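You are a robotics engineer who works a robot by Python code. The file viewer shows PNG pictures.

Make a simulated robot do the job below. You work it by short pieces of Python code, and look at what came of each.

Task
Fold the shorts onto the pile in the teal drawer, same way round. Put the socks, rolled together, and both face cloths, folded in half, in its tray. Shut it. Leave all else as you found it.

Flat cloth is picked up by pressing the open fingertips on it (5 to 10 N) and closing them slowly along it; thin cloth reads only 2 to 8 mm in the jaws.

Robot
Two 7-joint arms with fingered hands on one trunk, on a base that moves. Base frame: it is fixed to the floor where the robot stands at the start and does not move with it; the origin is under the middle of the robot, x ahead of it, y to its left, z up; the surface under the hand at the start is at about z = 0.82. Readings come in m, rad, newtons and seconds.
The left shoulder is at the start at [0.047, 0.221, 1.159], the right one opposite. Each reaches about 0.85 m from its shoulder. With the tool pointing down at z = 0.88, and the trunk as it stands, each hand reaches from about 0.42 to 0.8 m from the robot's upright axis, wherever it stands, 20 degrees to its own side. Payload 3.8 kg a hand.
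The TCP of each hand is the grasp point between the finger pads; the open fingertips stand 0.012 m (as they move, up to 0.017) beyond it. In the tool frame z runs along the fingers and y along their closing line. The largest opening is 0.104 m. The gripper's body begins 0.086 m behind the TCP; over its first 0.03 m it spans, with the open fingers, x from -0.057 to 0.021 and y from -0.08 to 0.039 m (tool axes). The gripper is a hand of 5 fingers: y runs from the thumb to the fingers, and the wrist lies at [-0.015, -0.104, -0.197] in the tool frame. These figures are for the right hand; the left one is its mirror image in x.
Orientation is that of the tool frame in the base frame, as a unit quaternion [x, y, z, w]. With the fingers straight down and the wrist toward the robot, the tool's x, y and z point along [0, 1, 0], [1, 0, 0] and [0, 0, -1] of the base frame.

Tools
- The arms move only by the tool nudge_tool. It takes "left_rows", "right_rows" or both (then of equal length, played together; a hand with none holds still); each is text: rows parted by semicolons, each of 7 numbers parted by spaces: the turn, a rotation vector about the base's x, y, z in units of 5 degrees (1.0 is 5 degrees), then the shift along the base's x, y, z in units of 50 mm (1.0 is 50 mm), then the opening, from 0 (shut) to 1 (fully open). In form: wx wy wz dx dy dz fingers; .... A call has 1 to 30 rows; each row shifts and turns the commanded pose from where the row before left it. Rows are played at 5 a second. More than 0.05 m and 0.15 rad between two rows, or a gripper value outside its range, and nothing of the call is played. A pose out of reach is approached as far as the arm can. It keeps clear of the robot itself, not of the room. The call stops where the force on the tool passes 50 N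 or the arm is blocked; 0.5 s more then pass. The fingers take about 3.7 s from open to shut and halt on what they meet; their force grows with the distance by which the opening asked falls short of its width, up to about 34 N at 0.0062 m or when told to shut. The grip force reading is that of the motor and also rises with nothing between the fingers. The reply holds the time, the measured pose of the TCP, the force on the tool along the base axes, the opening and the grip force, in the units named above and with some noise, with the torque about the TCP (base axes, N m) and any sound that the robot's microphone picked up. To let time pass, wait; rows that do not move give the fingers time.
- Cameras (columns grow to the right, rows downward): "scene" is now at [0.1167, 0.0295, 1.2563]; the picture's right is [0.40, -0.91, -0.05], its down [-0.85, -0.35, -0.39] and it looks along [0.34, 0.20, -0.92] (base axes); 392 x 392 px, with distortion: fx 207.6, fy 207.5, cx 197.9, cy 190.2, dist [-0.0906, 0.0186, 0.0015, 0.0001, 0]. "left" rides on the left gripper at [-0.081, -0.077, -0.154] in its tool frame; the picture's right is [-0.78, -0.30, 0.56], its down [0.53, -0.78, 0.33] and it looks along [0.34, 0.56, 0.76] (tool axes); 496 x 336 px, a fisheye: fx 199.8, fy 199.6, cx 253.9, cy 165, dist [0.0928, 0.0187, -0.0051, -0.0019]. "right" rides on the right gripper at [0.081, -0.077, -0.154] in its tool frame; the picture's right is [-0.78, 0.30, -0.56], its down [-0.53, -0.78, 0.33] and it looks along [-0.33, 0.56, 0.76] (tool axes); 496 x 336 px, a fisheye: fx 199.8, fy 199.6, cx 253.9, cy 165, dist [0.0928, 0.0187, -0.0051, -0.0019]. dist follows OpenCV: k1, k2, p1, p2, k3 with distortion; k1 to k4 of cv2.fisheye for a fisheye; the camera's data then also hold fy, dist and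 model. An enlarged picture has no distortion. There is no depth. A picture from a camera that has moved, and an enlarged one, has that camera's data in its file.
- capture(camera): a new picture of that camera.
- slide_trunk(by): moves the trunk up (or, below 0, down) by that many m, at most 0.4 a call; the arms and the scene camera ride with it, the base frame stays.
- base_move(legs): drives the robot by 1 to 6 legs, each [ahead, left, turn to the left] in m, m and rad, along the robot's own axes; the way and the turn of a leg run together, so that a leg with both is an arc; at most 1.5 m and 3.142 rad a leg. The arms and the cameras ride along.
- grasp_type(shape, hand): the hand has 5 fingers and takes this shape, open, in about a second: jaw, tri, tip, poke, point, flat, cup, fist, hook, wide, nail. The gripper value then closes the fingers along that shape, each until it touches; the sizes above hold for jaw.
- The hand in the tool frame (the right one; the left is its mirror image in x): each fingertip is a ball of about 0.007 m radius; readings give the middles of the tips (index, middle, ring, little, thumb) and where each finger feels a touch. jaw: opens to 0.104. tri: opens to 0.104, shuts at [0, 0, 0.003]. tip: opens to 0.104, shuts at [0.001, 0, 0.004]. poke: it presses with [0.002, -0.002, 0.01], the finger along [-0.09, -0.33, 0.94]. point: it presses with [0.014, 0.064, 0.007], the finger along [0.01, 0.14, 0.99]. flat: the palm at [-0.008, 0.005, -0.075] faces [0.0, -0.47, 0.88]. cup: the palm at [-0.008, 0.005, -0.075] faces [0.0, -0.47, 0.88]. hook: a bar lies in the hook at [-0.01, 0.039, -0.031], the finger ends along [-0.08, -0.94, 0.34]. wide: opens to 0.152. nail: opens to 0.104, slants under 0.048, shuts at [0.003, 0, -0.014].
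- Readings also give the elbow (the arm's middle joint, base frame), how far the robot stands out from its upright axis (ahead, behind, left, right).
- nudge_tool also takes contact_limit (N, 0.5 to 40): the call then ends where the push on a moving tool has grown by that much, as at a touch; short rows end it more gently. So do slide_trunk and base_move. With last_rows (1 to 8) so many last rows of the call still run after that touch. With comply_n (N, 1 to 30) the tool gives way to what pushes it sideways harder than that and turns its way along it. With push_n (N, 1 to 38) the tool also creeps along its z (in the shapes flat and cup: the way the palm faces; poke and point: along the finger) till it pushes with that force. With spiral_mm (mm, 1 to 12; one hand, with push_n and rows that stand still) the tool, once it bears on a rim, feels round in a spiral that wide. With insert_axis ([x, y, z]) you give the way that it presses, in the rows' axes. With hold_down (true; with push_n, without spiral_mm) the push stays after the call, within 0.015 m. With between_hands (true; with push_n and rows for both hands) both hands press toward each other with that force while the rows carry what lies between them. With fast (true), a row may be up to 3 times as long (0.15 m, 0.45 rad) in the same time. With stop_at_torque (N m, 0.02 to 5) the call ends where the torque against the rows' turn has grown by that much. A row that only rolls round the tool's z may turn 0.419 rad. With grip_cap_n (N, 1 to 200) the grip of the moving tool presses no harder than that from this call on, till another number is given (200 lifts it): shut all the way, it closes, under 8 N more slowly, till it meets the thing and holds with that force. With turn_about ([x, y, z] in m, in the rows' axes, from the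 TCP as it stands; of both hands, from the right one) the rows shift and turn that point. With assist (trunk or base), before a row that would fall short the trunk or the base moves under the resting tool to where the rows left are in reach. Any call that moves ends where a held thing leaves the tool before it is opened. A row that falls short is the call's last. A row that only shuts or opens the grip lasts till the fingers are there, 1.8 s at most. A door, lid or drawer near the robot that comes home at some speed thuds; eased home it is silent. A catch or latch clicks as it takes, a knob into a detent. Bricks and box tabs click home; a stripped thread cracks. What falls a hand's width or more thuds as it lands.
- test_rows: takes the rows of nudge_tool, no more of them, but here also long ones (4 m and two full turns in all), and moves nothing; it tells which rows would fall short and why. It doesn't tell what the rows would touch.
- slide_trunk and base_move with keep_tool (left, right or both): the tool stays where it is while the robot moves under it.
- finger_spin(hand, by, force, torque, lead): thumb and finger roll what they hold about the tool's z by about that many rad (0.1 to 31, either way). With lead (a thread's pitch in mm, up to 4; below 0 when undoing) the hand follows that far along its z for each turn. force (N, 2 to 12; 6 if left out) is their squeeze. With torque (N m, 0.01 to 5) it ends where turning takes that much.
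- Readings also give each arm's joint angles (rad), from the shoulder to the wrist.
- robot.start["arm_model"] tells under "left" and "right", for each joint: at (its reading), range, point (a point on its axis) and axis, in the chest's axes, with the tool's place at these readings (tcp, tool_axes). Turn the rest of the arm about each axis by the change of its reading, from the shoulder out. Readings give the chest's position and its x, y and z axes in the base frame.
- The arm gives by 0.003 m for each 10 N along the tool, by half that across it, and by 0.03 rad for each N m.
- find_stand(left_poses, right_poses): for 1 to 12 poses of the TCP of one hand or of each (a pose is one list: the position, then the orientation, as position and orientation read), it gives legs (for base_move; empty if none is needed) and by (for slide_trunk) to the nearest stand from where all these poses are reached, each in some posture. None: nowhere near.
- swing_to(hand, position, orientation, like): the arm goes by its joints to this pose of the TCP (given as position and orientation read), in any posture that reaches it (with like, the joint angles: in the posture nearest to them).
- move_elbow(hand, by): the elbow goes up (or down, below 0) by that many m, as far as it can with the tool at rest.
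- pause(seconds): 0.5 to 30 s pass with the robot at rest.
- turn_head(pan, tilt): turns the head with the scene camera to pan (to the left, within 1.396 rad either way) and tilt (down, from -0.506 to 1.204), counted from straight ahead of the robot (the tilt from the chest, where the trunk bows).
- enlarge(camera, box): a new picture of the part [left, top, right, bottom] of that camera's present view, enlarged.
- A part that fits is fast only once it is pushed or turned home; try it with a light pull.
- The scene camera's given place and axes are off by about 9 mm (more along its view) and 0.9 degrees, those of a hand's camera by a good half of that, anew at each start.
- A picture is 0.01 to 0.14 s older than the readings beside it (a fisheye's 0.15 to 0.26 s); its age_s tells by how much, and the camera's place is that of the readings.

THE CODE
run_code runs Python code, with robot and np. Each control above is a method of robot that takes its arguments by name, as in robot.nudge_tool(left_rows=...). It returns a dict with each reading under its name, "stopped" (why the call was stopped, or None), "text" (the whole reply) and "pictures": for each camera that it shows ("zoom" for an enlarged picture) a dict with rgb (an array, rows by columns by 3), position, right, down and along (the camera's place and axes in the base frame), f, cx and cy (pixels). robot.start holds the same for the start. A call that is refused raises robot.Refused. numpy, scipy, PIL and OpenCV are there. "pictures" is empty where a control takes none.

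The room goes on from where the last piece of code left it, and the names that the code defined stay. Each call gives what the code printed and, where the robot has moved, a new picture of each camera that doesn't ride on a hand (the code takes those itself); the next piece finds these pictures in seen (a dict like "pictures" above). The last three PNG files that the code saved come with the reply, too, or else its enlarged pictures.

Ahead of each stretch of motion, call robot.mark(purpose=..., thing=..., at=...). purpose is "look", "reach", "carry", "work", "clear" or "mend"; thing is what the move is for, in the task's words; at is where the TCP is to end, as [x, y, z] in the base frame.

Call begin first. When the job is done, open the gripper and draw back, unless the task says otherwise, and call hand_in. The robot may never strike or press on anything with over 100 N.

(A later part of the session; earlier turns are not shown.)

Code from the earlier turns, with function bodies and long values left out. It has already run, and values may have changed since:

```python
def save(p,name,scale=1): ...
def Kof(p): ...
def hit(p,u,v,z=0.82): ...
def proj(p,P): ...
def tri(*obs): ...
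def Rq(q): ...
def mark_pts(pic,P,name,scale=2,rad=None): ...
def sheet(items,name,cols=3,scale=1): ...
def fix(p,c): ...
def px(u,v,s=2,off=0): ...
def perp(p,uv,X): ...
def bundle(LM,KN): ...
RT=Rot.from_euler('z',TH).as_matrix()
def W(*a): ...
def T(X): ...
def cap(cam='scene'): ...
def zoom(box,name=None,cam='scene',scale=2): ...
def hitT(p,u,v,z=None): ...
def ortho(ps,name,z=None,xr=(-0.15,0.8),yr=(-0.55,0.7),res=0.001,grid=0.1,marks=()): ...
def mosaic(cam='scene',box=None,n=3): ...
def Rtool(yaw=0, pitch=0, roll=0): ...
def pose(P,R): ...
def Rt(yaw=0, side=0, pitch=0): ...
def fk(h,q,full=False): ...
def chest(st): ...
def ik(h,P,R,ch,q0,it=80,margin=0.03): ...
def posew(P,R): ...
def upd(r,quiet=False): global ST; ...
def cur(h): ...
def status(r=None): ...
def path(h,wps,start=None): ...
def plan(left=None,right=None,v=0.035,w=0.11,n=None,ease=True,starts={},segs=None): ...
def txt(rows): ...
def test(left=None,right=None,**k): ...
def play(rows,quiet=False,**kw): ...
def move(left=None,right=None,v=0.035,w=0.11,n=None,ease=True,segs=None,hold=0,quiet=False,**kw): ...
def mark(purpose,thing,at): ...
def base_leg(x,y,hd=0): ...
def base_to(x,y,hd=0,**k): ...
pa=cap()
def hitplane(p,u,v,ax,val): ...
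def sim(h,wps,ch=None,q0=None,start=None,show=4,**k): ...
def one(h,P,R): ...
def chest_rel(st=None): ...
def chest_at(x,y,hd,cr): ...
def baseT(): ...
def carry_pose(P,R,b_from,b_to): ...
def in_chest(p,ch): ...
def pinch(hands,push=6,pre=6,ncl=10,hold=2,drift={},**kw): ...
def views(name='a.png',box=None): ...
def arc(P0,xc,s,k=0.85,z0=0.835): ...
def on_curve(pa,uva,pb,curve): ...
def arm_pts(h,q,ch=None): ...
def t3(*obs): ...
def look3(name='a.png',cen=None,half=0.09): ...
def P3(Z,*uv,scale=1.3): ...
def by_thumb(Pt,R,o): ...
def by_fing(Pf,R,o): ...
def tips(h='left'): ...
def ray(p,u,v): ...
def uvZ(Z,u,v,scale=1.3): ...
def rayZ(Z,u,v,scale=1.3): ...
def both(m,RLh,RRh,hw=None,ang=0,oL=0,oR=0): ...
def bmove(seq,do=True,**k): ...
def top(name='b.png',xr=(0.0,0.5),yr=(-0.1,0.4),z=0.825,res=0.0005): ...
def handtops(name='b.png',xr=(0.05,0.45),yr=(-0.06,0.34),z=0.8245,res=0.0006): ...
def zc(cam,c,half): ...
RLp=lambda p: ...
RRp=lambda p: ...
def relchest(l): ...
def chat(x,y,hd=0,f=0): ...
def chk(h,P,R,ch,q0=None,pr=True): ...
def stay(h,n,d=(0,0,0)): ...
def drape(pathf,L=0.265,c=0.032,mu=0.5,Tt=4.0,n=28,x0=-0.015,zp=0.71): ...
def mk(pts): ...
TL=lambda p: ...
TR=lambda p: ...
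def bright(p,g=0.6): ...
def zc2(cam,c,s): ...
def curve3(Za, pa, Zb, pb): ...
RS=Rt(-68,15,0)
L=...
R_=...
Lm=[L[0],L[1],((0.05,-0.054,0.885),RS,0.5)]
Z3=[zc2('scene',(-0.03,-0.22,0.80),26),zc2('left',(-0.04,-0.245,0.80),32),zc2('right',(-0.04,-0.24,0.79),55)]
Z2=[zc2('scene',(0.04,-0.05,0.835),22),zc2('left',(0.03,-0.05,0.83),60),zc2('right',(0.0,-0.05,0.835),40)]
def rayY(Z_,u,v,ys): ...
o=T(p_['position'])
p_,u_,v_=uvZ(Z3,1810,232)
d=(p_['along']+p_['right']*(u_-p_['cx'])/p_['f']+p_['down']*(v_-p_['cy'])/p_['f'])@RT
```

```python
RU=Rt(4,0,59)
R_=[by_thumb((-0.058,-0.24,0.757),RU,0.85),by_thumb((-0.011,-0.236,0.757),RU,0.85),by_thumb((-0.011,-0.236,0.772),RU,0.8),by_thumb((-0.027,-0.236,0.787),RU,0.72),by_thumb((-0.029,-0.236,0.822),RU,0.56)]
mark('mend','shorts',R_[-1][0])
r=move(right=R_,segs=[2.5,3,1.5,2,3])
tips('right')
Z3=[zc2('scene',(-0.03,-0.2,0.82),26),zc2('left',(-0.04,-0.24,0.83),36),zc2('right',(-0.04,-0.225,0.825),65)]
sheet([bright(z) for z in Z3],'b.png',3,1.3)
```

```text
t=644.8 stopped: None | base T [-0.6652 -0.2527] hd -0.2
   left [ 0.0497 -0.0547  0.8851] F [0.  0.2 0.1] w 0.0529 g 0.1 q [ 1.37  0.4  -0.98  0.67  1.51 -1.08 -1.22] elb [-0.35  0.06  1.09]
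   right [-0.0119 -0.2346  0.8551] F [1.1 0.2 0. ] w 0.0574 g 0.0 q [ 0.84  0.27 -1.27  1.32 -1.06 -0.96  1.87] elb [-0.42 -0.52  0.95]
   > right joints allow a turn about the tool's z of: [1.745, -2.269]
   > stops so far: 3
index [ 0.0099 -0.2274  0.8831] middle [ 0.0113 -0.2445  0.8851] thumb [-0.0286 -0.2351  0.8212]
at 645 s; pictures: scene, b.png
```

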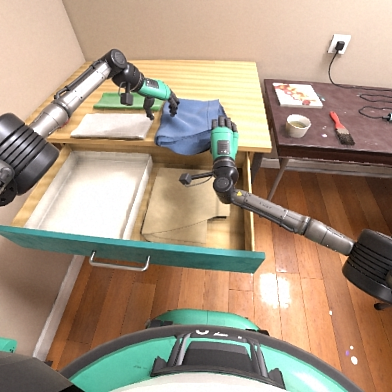

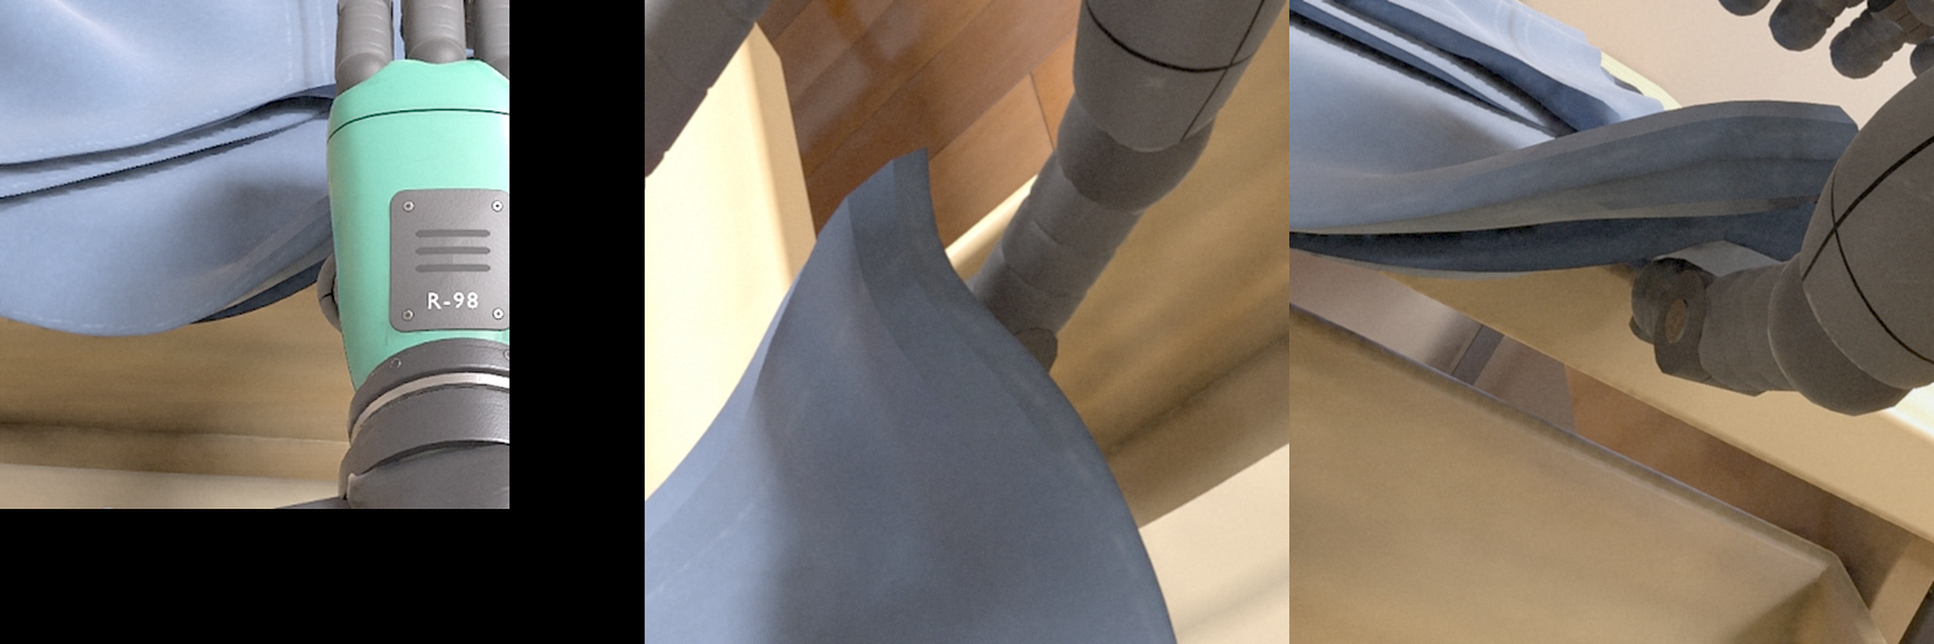

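```python
RS=Rt(-68,15,11)
L=[((0.046,-0.044,0.868),RS,0.4),((0.045,-0.043,0.846),RS,0.4)]
R_=[by_thumb((-0.021,-0.236,0.834),Rt(6,0,56),0.42),by_thumb((-0.018,-0.236,0.836),Rt(8,0,52),0.0)]
mark('reach','shorts',L[-1][0])
t=test(left=L,right=R_,segs=[3,8])
if 'every row' in t['text']: r=move(left=L,right=R_,segs=[3,8],hold=2)
tips('left'); tips('right')
Z=[zc2('scene',(0.04,-0.05,0.835),22),zc2('left',(0.03,-0.05,0.83),70),zc2('right',(0.03,-0.05,0.835),30)]
sheet([bright(z,0.8) for z in Z],'a.png',3,1.3)
Z3=[zc2('scene',(-0.03,-0.2,0.82),26),zc2('left',(-0.02,-0.24,0.84),36),zc2('right',(-0.025,-0.225,0.84),65)]
sheet([bright(z) for z in Z3],'b.png',3,1.3)
```

```text
13 rows: every row is in reach
left fingertips at the last pose, as now bent (base frame): [[0.389, 0.103, 0.847], [0.403, 0.111, 0.851], [0.416, 0.117, 0.859], [0.427, 0.124, 0.875], [0.365, 0.166, 0.837]]
right fingertips at the last pose, as now bent (base frame): [[0.365, -0.051, 0.87], [0.369, -0.067, 0.87], [0.371, -0.085, 0.873], [0.365, -0.1, 0.881], [0.322, -0.068, 0.813]]
t=648.2 stopped: None | base T [-0.6652 -0.2527] hd -0.2
   left [ 0.0453 -0.0427  0.8462] F [-0.1  0.5 -0.1] w 0.0412 g 0.1 q [ 1.25  0.41 -0.83  0.6   1.66 -1.04 -1.49] elb [-0.36  0.07  1.06]
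   right [-0.0141 -0.2355  0.8434] F [1.3 0.5 0.2] w 0.0000 g 34.0 q [ 0.84  0.32 -1.24  1.38 -0.9  -0.87  1.75] elb [-0.42 -0.54  0.95]
   > left joints allow a turn about the tool's z of: [0.0, -0.524]
   > right joints allow a turn about the tool's z of: [1.92, -5.76]
   > stops so far: 3
index [ 0.0499 -0.0713  0.8455] middle [ 0.0652 -0.0645  0.8503] thumb [ 0.0366 -0.0155  0.8387]
index [-0.0072 -0.2283  0.8451] middle [-0.0096 -0.2481  0.8418] thumb [-0.0151 -0.236   0.8351]
at 648 s; pictures: scene, a.png, b.png
```

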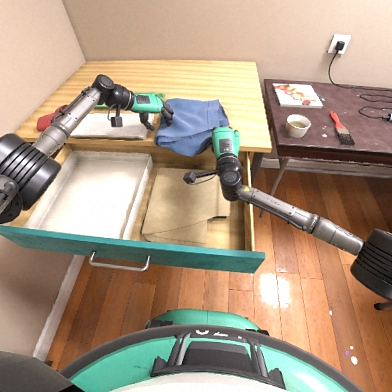

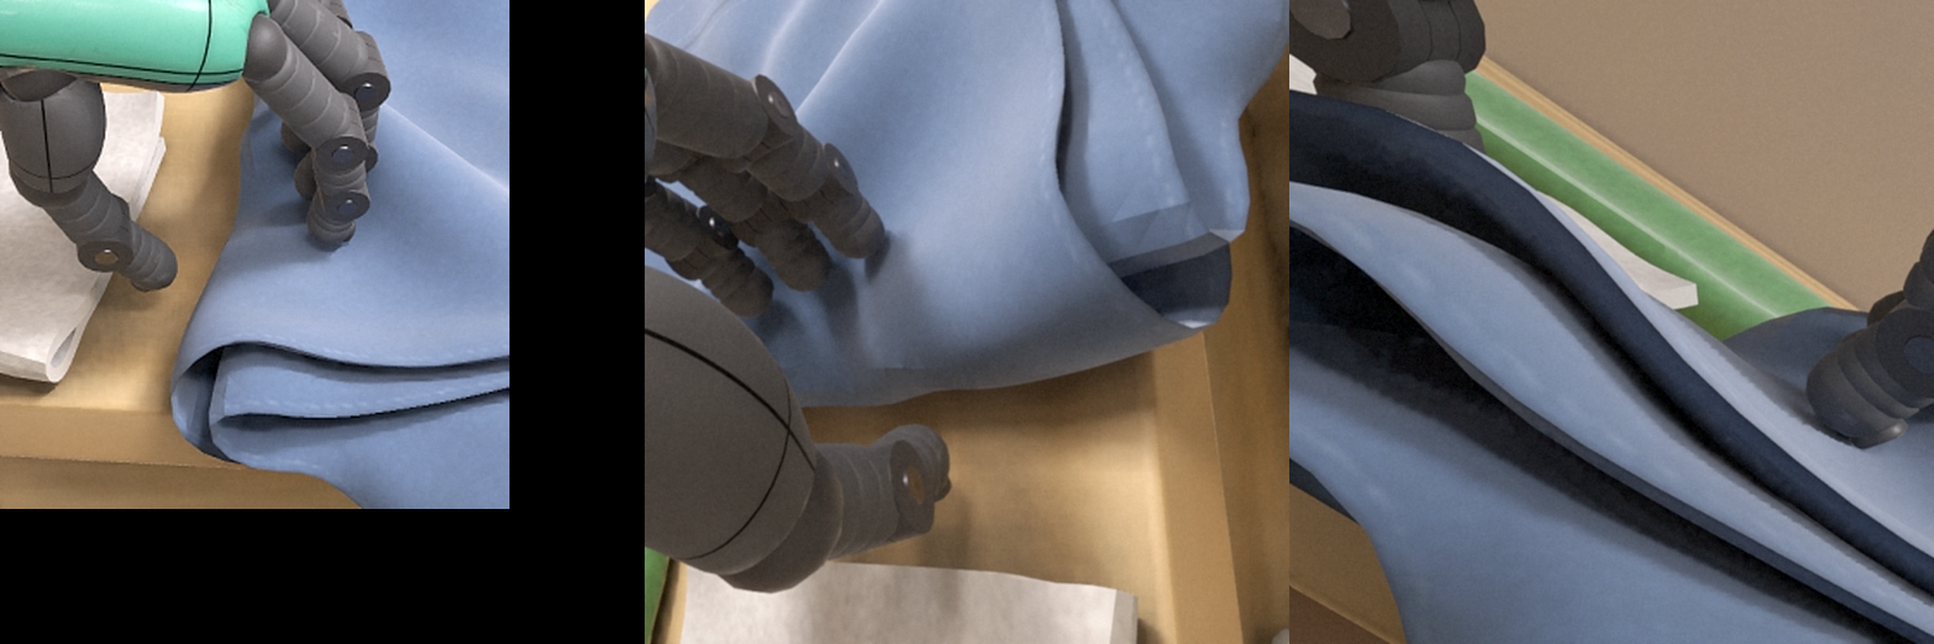

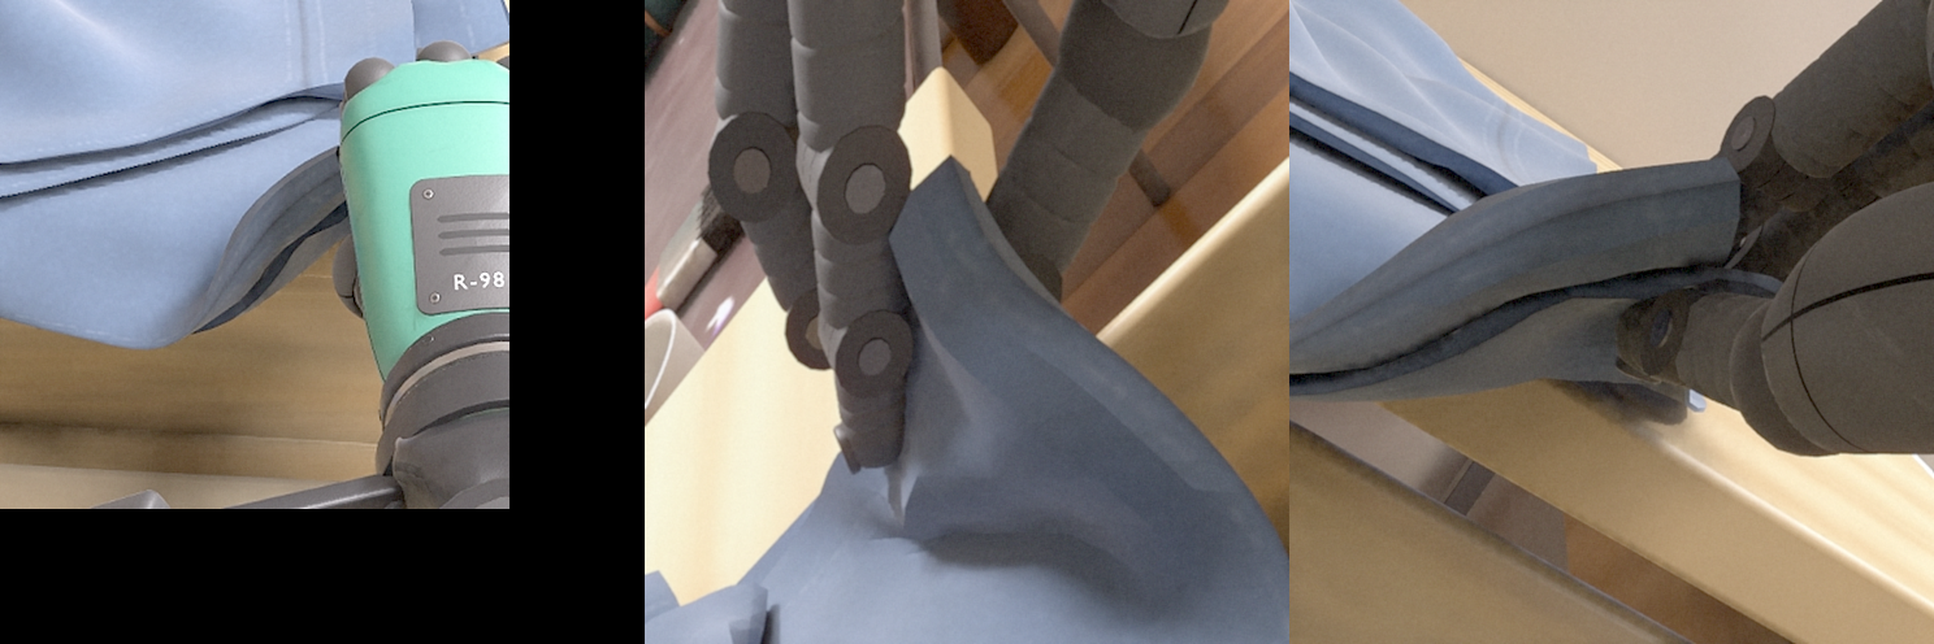

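```python
r=move(left=[((0.044,-0.042,0.837),RS,0.4)],n=2,quiet=True)
r=pinch(['left'],push=4,pre=3,ncl=8,hold=2,drift={'left':(0.004,-0.015,0.001)})
tips('left')
Z=[zc2('scene',(0.04,-0.05,0.835),22),zc2('left',(0.03,-0.05,0.83),70),zc2('right',(0.03,-0.06,0.845),45)]
sheet([bright(z,0.8) for z in Z],'a.png',3,1.3)
```

```text
t=652.4 stopped: None | base T [-0.6652 -0.2527] hd -0.2
   left [ 0.048  -0.0567  0.8379] F [-0.5  1.4  4.2] w 0.0076 g 33.8 q [ 1.26  0.36 -0.81  0.52  1.66 -1.03 -1.54] elb [-0.36  0.05  1.06]
   right [-0.0145 -0.2357  0.8439] F [1.2 0.4 0.1] w 0.0000 g 34.0 q [ 0.84  0.32 -1.24  1.38 -0.9  -0.87  1.75] elb [-0.42 -0.54  0.95]
   > left joints allow a turn about the tool's z of: [0.0, -0.698]
   > stops so far: 3
index [ 0.0506 -0.0725  0.8352] middle [ 0.0627 -0.0627  0.8402] thumb [ 0.0473 -0.0574  0.8397]
at 652 s; pictures: scene, a.png
```

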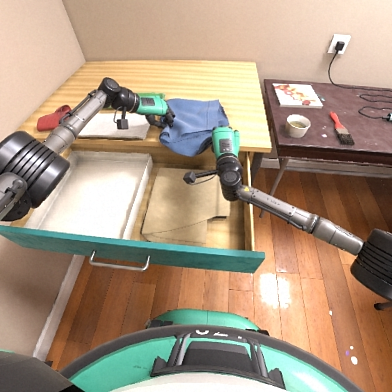

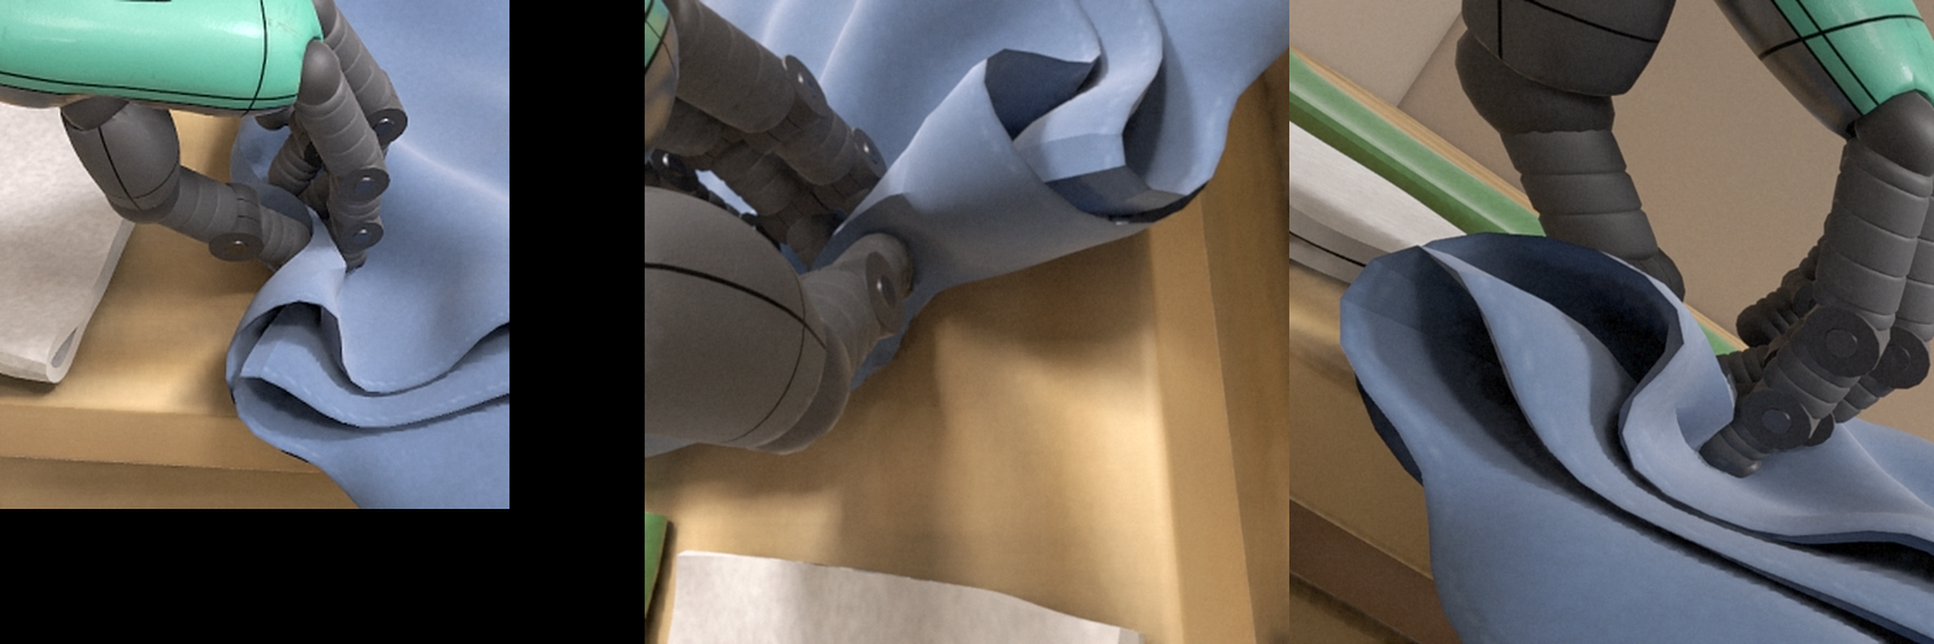

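```python
PL,_=cur('left'); PR,_=cur('right')
L=[(PL+[-0.015,0.001,0.014],RS,0),((PL[0]-0.16,-0.061,0.845),Rt(-68,12,10),0),((PL[0]-0.232,-0.064,0.782),Rt(-68,10,9),0)]
R_=[(PR+[-0.015,0,0.006],Rt(8,0,50),0),((PR[0]-0.16,-0.243,0.842),Rt(8,0,28),0),((PR[0]-0.232,-0.247,0.786),Rt(8,0,10),0)]
Le=[((PL[0]-0.258,-0.066,0.73),Rt(-68,8,8),0)]; Re=[((PR[0]-0.258,-0.248,0.735),Rt(8,0,-4),0)]
sim('left',L+Le,show=3); sim('right',R_+Re,show=3)
t=test(left=L+Le,right=R_+Re,v=0.03)
mark('carry','shorts',Le[0][0])
if 'every row' in t['text']: r=move(left=L,right=R_,segs=[2,4.5,3])
Z=look3('a.png',np.array([-0.13,-0.16,0.73]),0.2)
I=top('b.png',xr=(-0.38,0.06),yr=(-0.38,0.06),z=0.715)
```

```text
0 [ 0.048  -0.0567  0.8379] e 0.000 [ 1.26  0.35 -0.81  0.52  1.66 -1.03 -1.54] elb [-0.36  0.05  1.06]
3 [-0.0272 -0.0573  0.8506] e 0.000 [ 1.02  0.7  -0.84  1.22  1.61 -0.96 -1.15] elb [-0.42  0.14  1.03]
6 [-0.1251 -0.0615  0.8412] e 0.000 [ 0.8   0.97 -0.83  1.69  1.58 -0.85 -0.93] elb [-0.49  0.2   1.03]
9 [-0.1937 -0.0646  0.7668] e 0.000 [ 0.6   1.07 -0.88  1.81  1.54 -0.67 -0.92] elb [-0.53  0.22  1.03]
11 [-0.21  -0.066  0.73 ] e 0.000 [ 0.55  1.05 -0.91  1.77  1.54 -0.62 -0.96] elb [-0.54  0.21  1.02]
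0 [-0.0145 -0.2357  0.8439] e 0.000 [ 0.84  0.32 -1.24  1.38 -0.9  -0.87  1.75] elb [-0.42 -0.54  0.95]
3 [-0.0941 -0.2379  0.8483] e 0.000 [ 0.78  0.45 -1.23  1.77 -0.55 -1.04  1.42] elb [-0.45 -0.58  0.95]
6 [-0.1852 -0.2436  0.8393] e 0.000 [ 0.71  0.53 -1.23  2.06 -0.28 -1.3   1.24] elb [-0.46 -0.59  0.94]
9 [-0.25   -0.2472  0.7811] e 0.000 [ 0.65  0.52 -1.23  2.08 -0.06 -1.41  1.18] elb [-0.48 -0.59  0.93]
12 [-0.2725 -0.248   0.735 ] e 0.000 [ 0.64  0.48 -1.21  1.97  0.13 -1.42  1.13] elb [-0.48 -0.58  0.93]
13 rows: every row is in reach
left fingertips at the last pose, as now bent (base frame): [[0.132, 0.067, 0.725], [0.144, 0.078, 0.728], [0.155, 0.089, 0.732], [0.166, 0.095, 0.747], [0.127, 0.081, 0.73]]
right fingertips at the last pose, as now bent (base frame): [[0.091, -0.097, 0.729], [0.09, -0.115, 0.731], [0.093, -0.132, 0.734], [0.1, -0.145, 0.746], [0.08, -0.105, 0.731]]
t=655.1 stopped: None | base T [-0.6652 -0.2527] hd -0.2
   left [-0.1836 -0.0645  0.7799] F [ 0.3 -0.1 -0.5] w 0.0050 g 33.8 q [ 0.61  1.06 -0.85  1.81  1.54 -0.7  -0.92] elb [-0.53  0.21  1.02]
   right [-0.2463 -0.2465  0.785 ] F [2.4 0.7 0.2] w 0.0000 g 33.2 q [ 0.69  0.54 -1.26  2.09 -0.06 -1.4   1.22] elb [-0.47 -0.6   0.94]
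   > left joints allow a turn about the tool's z of: [2.793, -3.142]
   > right joints allow a turn about the tool's z of: [1.222, -4.363]
   > stops so far: 3
at 655 s; pictures: scene, a.png, b.png
```

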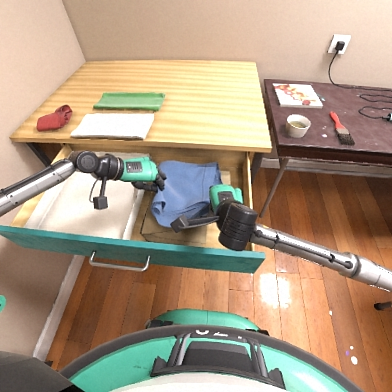

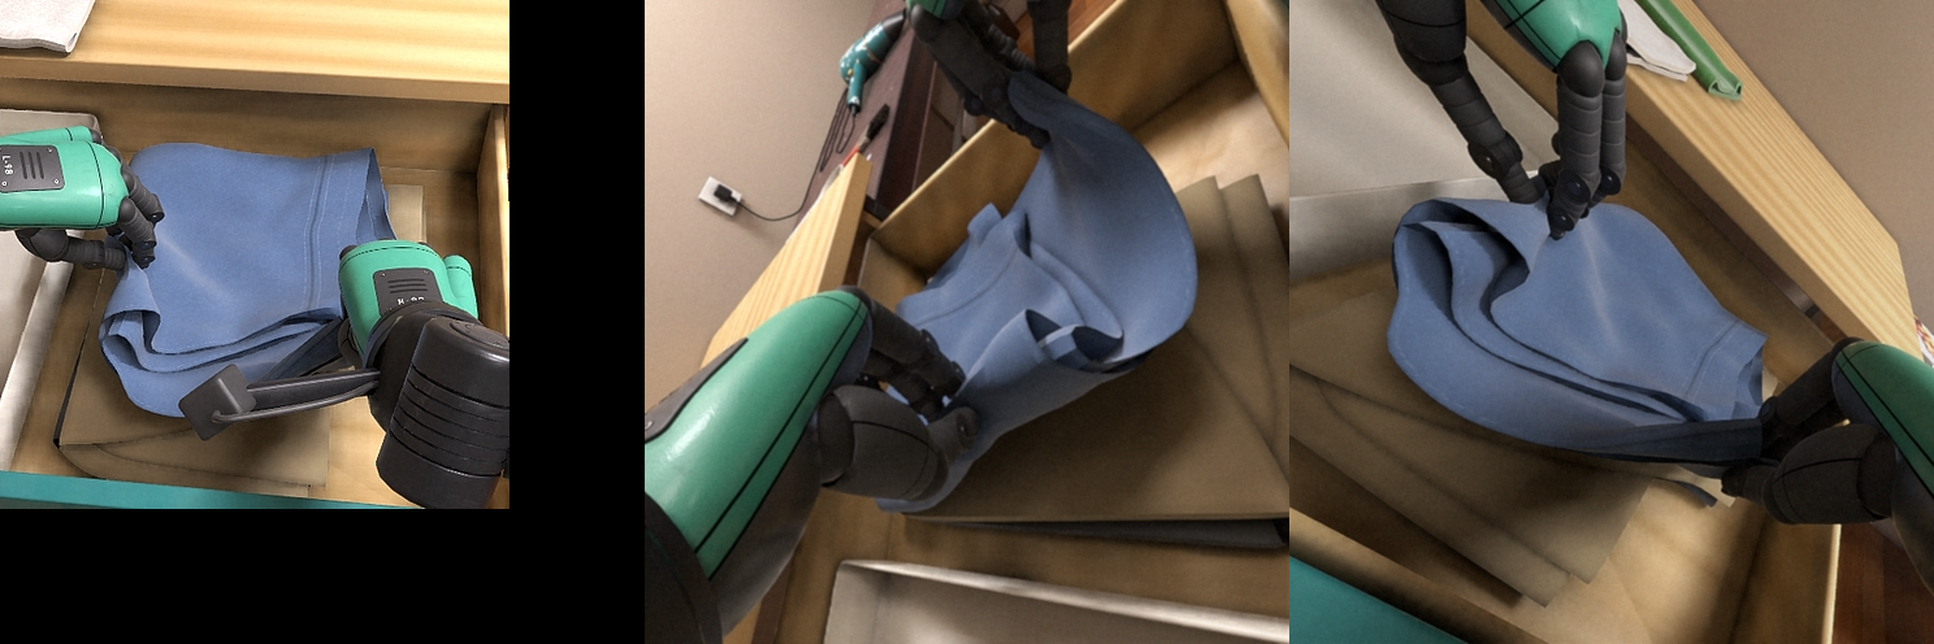

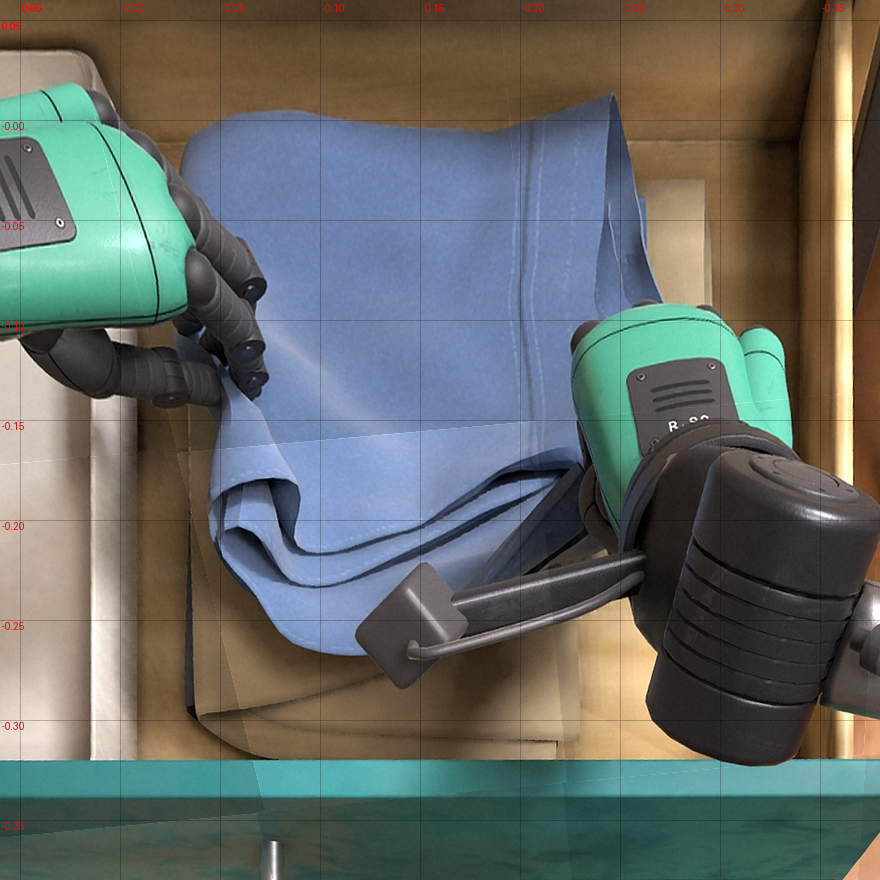

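```python
Le=[((-0.202,-0.063,0.752),Rt(-68,8,6),0),((-0.209,-0.061,0.729),Rt(-68,6,4),0)]; Re=[((-0.264,-0.247,0.758),Rt(8,0,1),0),((-0.272,-0.248,0.733),Rt(8,0,-3),0)]
r=move(left=Le,right=Re,v=0.014)
Z=look3('a.png',np.array([-0.2,-0.16,0.72]),0.17)
I=top('b.png',xr=(-0.38,0.06),yr=(-0.38,0.06),z=0.715)
```

```text
t=657.1 stopped: None | base T [-0.6652 -0.2527] hd -0.2
   left [-0.2089 -0.0604  0.7295] F [0.5 0.7 1.1] w 0.0050 g 34.6 q [ 0.6   1.03 -0.93  1.76  1.48 -0.7  -0.87] elb [-0.53  0.21  1.02]
   right [-0.2718 -0.248   0.7331] F [2.4 0.6 0.2] w 0.0000 g 33.7 q [ 0.65  0.49 -1.24  1.97  0.11 -1.41  1.16] elb [-0.48 -0.59  0.93]
   > left joints allow a turn about the tool's z of: [2.793, -3.142]
   > right joints allow a turn about the tool's z of: [1.222, -4.014]
   > stops so far: 3
at 657 s; pictures: scene, a.png, b.png
```

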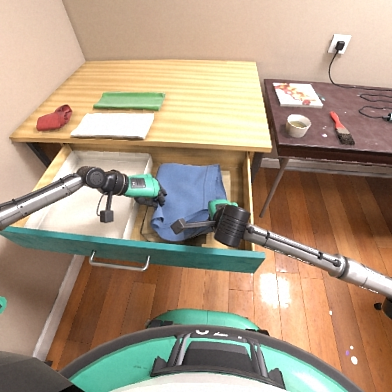

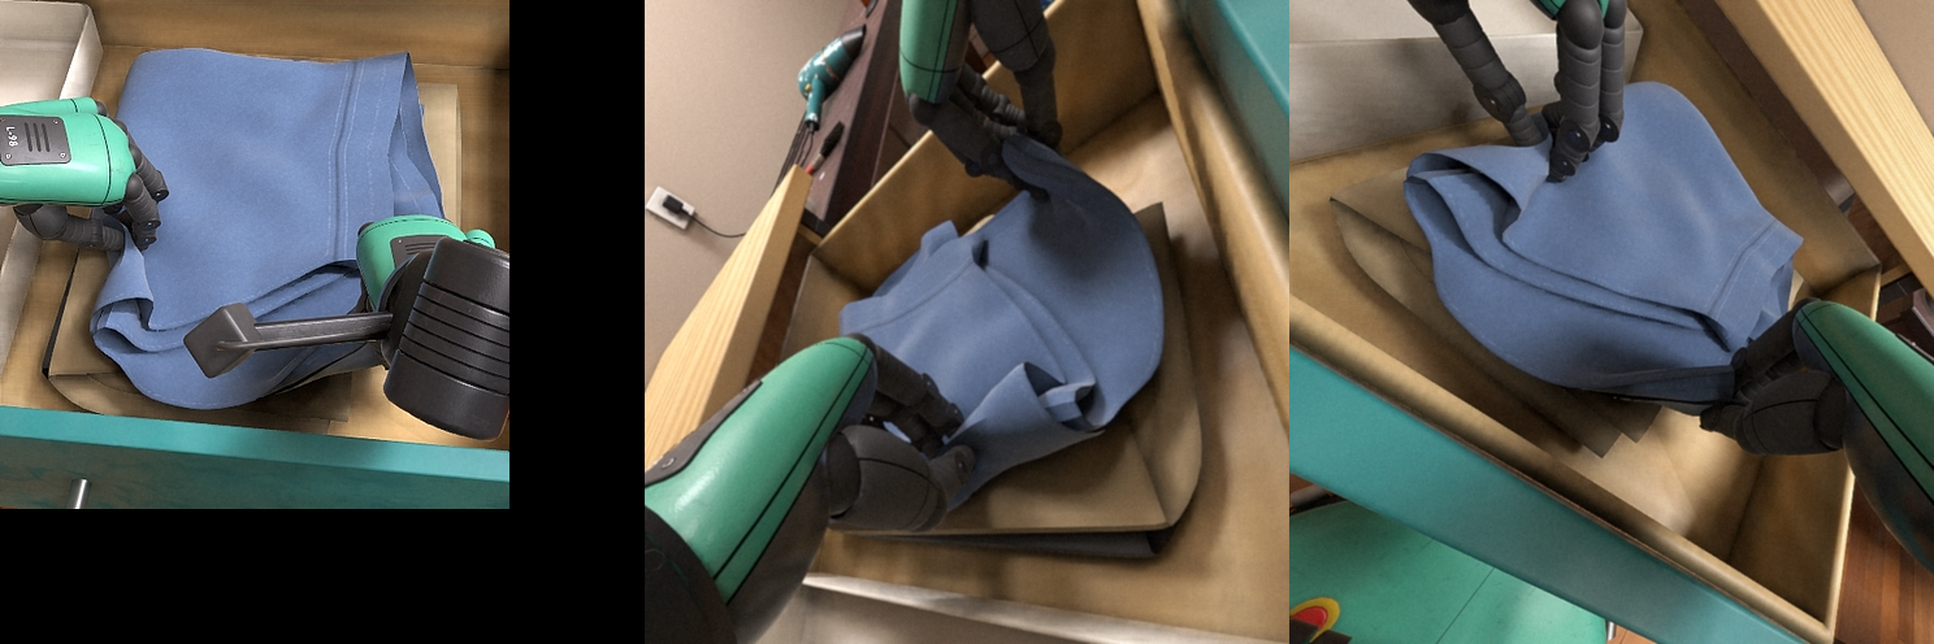

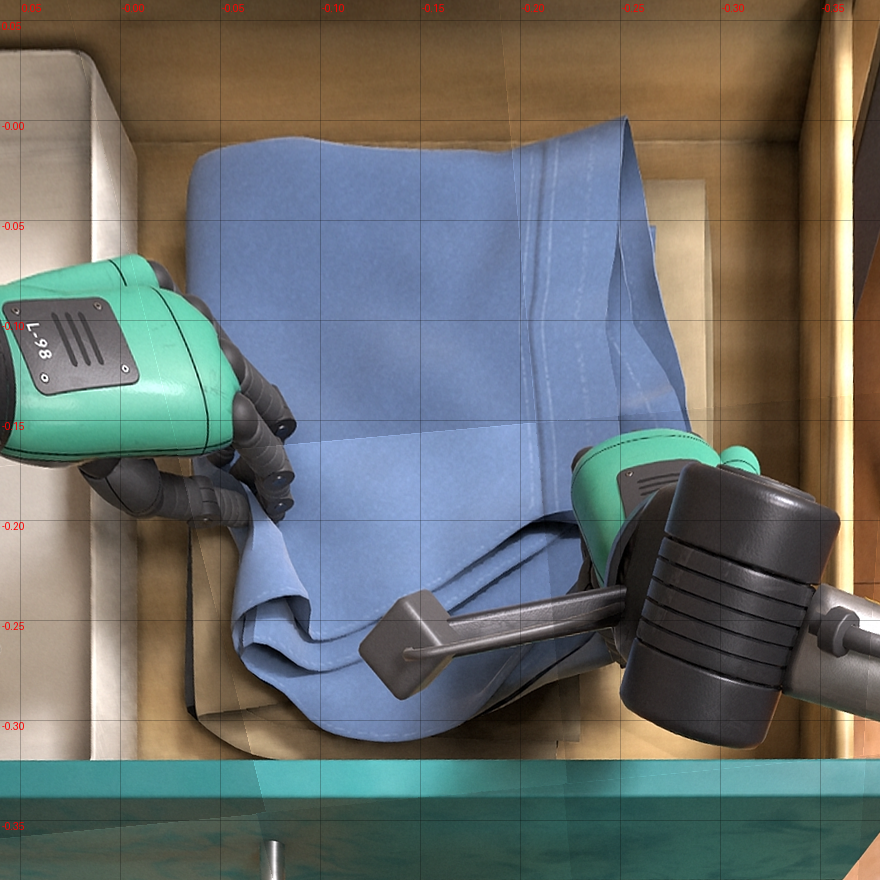

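```python
PL,RL=cur('left'); PR,RR=cur('right')
mark('clear','shorts',PL+[0,0.03,0.12])
L=[(PL+[-0.005,0.016,0.001],RL,0.42),(PL+[-0.005,0.022,0.04],RL,0.45),(PL+[0.01,0.05,0.13],Rt(-50,4,8),0.45)]
R_=[(PR+[0.0,-0.004,0.0],RR,0.38),(PR+[-0.006,-0.026,0.03],RR,0.42),(PR+[0.01,-0.045,0.13],Rt(12,0,5),0.42)]
r=move(left=L,right=R_,segs=[7,2.5,3.5])
Z=look3('a.png',np.array([-0.17,-0.16,0.72]),0.19)
I=top('b.png',xr=(-0.38,0.06),yr=(-0.38,0.06),z=0.715)
```

```text
t=660.6 stopped: None | base T [-0.6652 -0.2527] hd -0.2
   left [-0.199  -0.0111  0.86  ] F [-0.3  0.4 -0.4] w 0.0456 g 0.0 q [ 0.62  1.35 -0.76  2.02  1.52 -0.67 -0.43] elb [-0.56  0.25  1.1 ]
   right [-0.2627 -0.2937  0.8637] F [1.2 0.3 0.2] w 0.0412 g 0.1 q [ 0.77  0.7  -1.1   2.34  0.27 -1.53  1.08] elb [-0.47 -0.64  0.97]
   > left joints allow a turn about the tool's z of: [2.967, -2.793]
   > right joints allow a turn about the tool's z of: [0.524, -4.189]
   > stops so far: 3
at 661 s; pictures: scene, a.png, b.png
```

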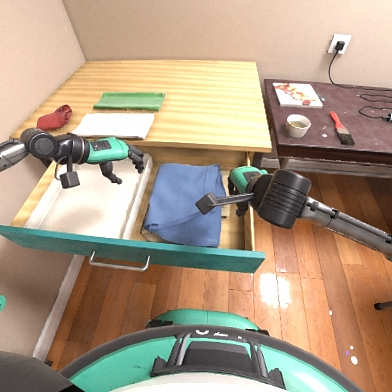

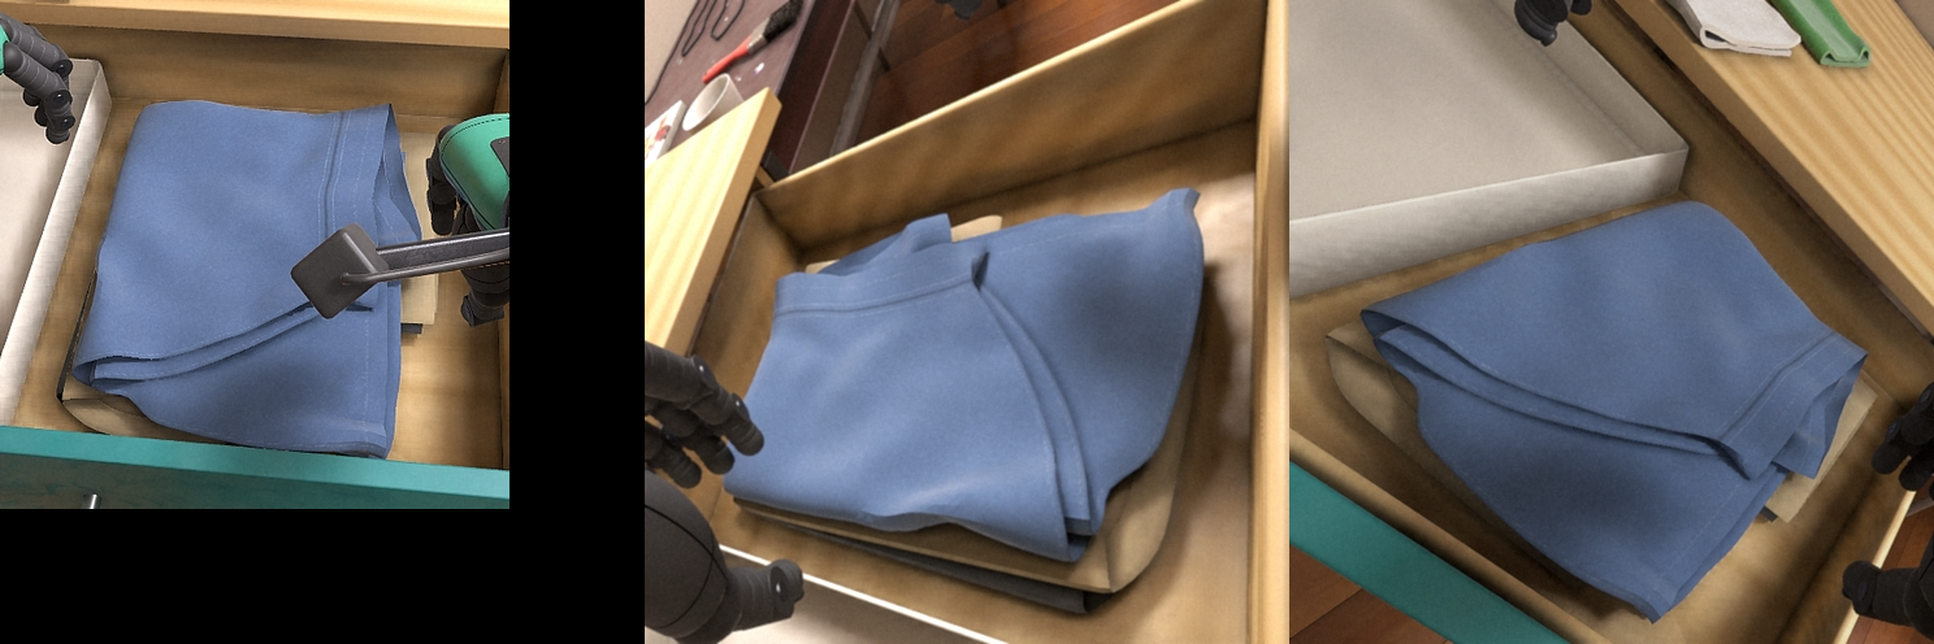

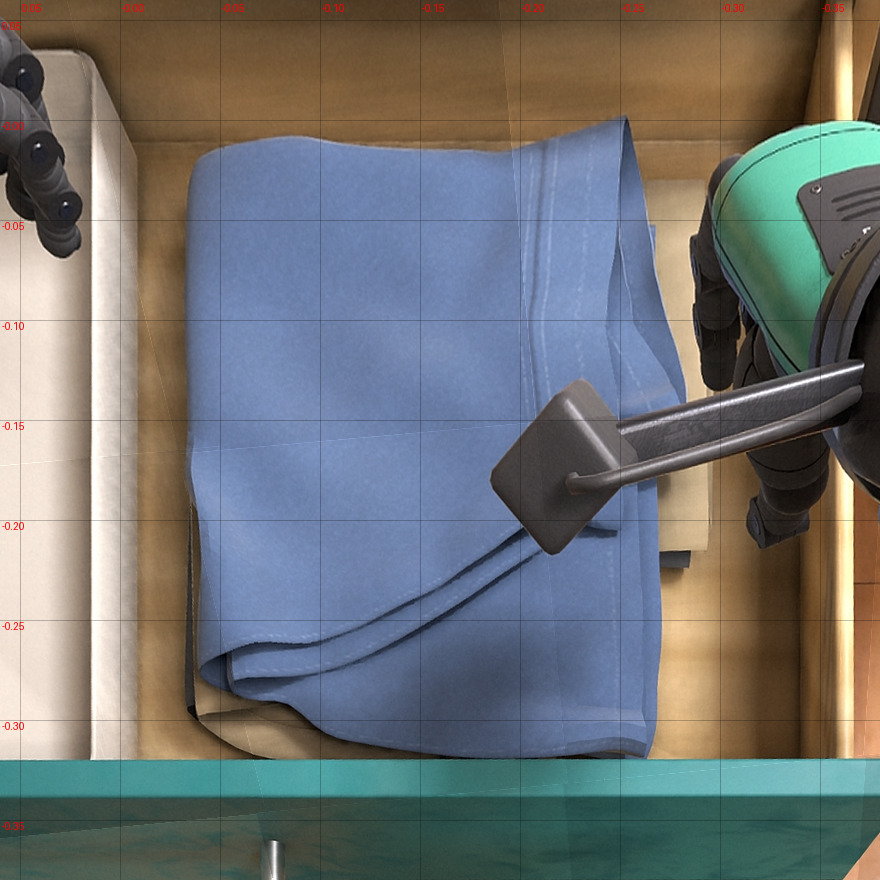

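```python
found=[]
def scan(nm,v,dep=0):
    if isinstance(v,dict) and 'rgb' in v and 'along' in v:
        found.append((nm,v))
    elif dep<2 and isinstance(v,(list,tuple)) and len(v)<30:
        for i,x in enumerate(v): scan(f'{nm}[{i}]',x,dep+1)
    elif dep<2 and isinstance(v,dict) and len(v)<40:
        for k,x in v.items(): scan(f'{nm}[{k}]',x,dep+1)
for k,v in list(globals().items()):
    if not k.startswith('__') and k!='found': scan(k,v)
for nm,v in found:
    a=np.array(v['along'])@RT
    if a[0]<0.1: print(nm,np.round(T(v['position']),2),np.round(a,2),v['rgb'].shape)
import os; print(os.listdir('.'))
Z=[zc2('scene',(0.08,0.39,0.84),30),zc2('scene',(-0.17,0.17,0.69),75),zc2('right',(0.1,0.2,0.83),50)]
sheet(Z,'a.png',3,1.3)
```

```text
pa [-0.57 -0.06  1.3 ] [ 0.08  0.8  -0.59] (392, 392, 3)
pb [-0.57 -0.24  1.3 ] [ 0.06 -0.81 -0.59] (392, 392, 3)
['now.json', '.link', 'r.png', '.new', 'a.png', '.mark', 'c.png', '.shown', 'z3.png', 'z1.png', 'd.png', 'l.png', 'printed.txt', 'pics', 'z2.png', 'o.png', 'b.png']
at 661 s; pictures: a.png
```

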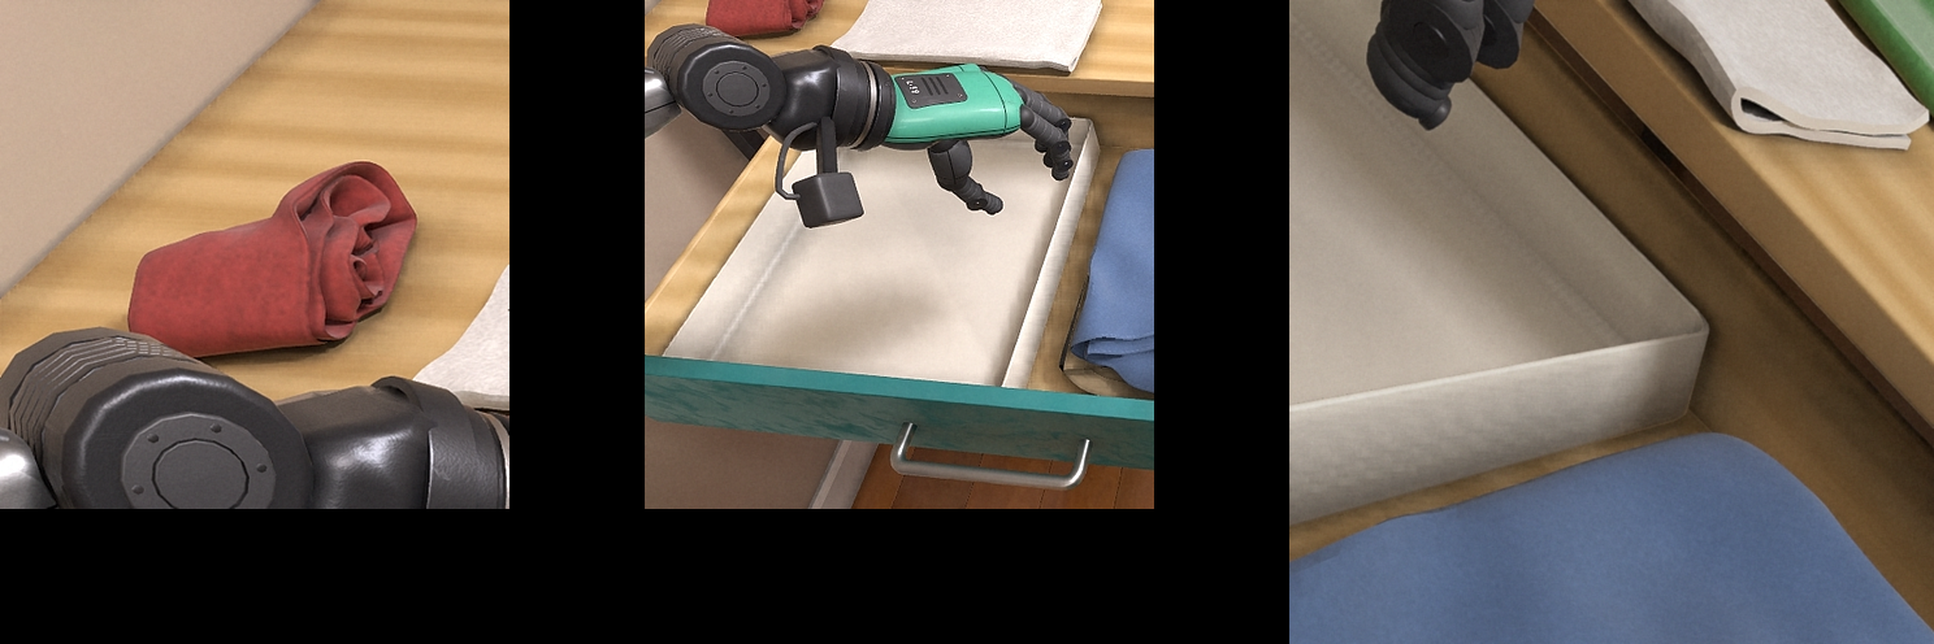

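```python
save(pa,'a.png',3)
I=ortho([pa],'b.png',z=0.86,xr=(-1.1,0.1),yr=(-0.1,0.7),res=0.0012)
```

```text
at 661 s; pictures: a.png, b.png
```

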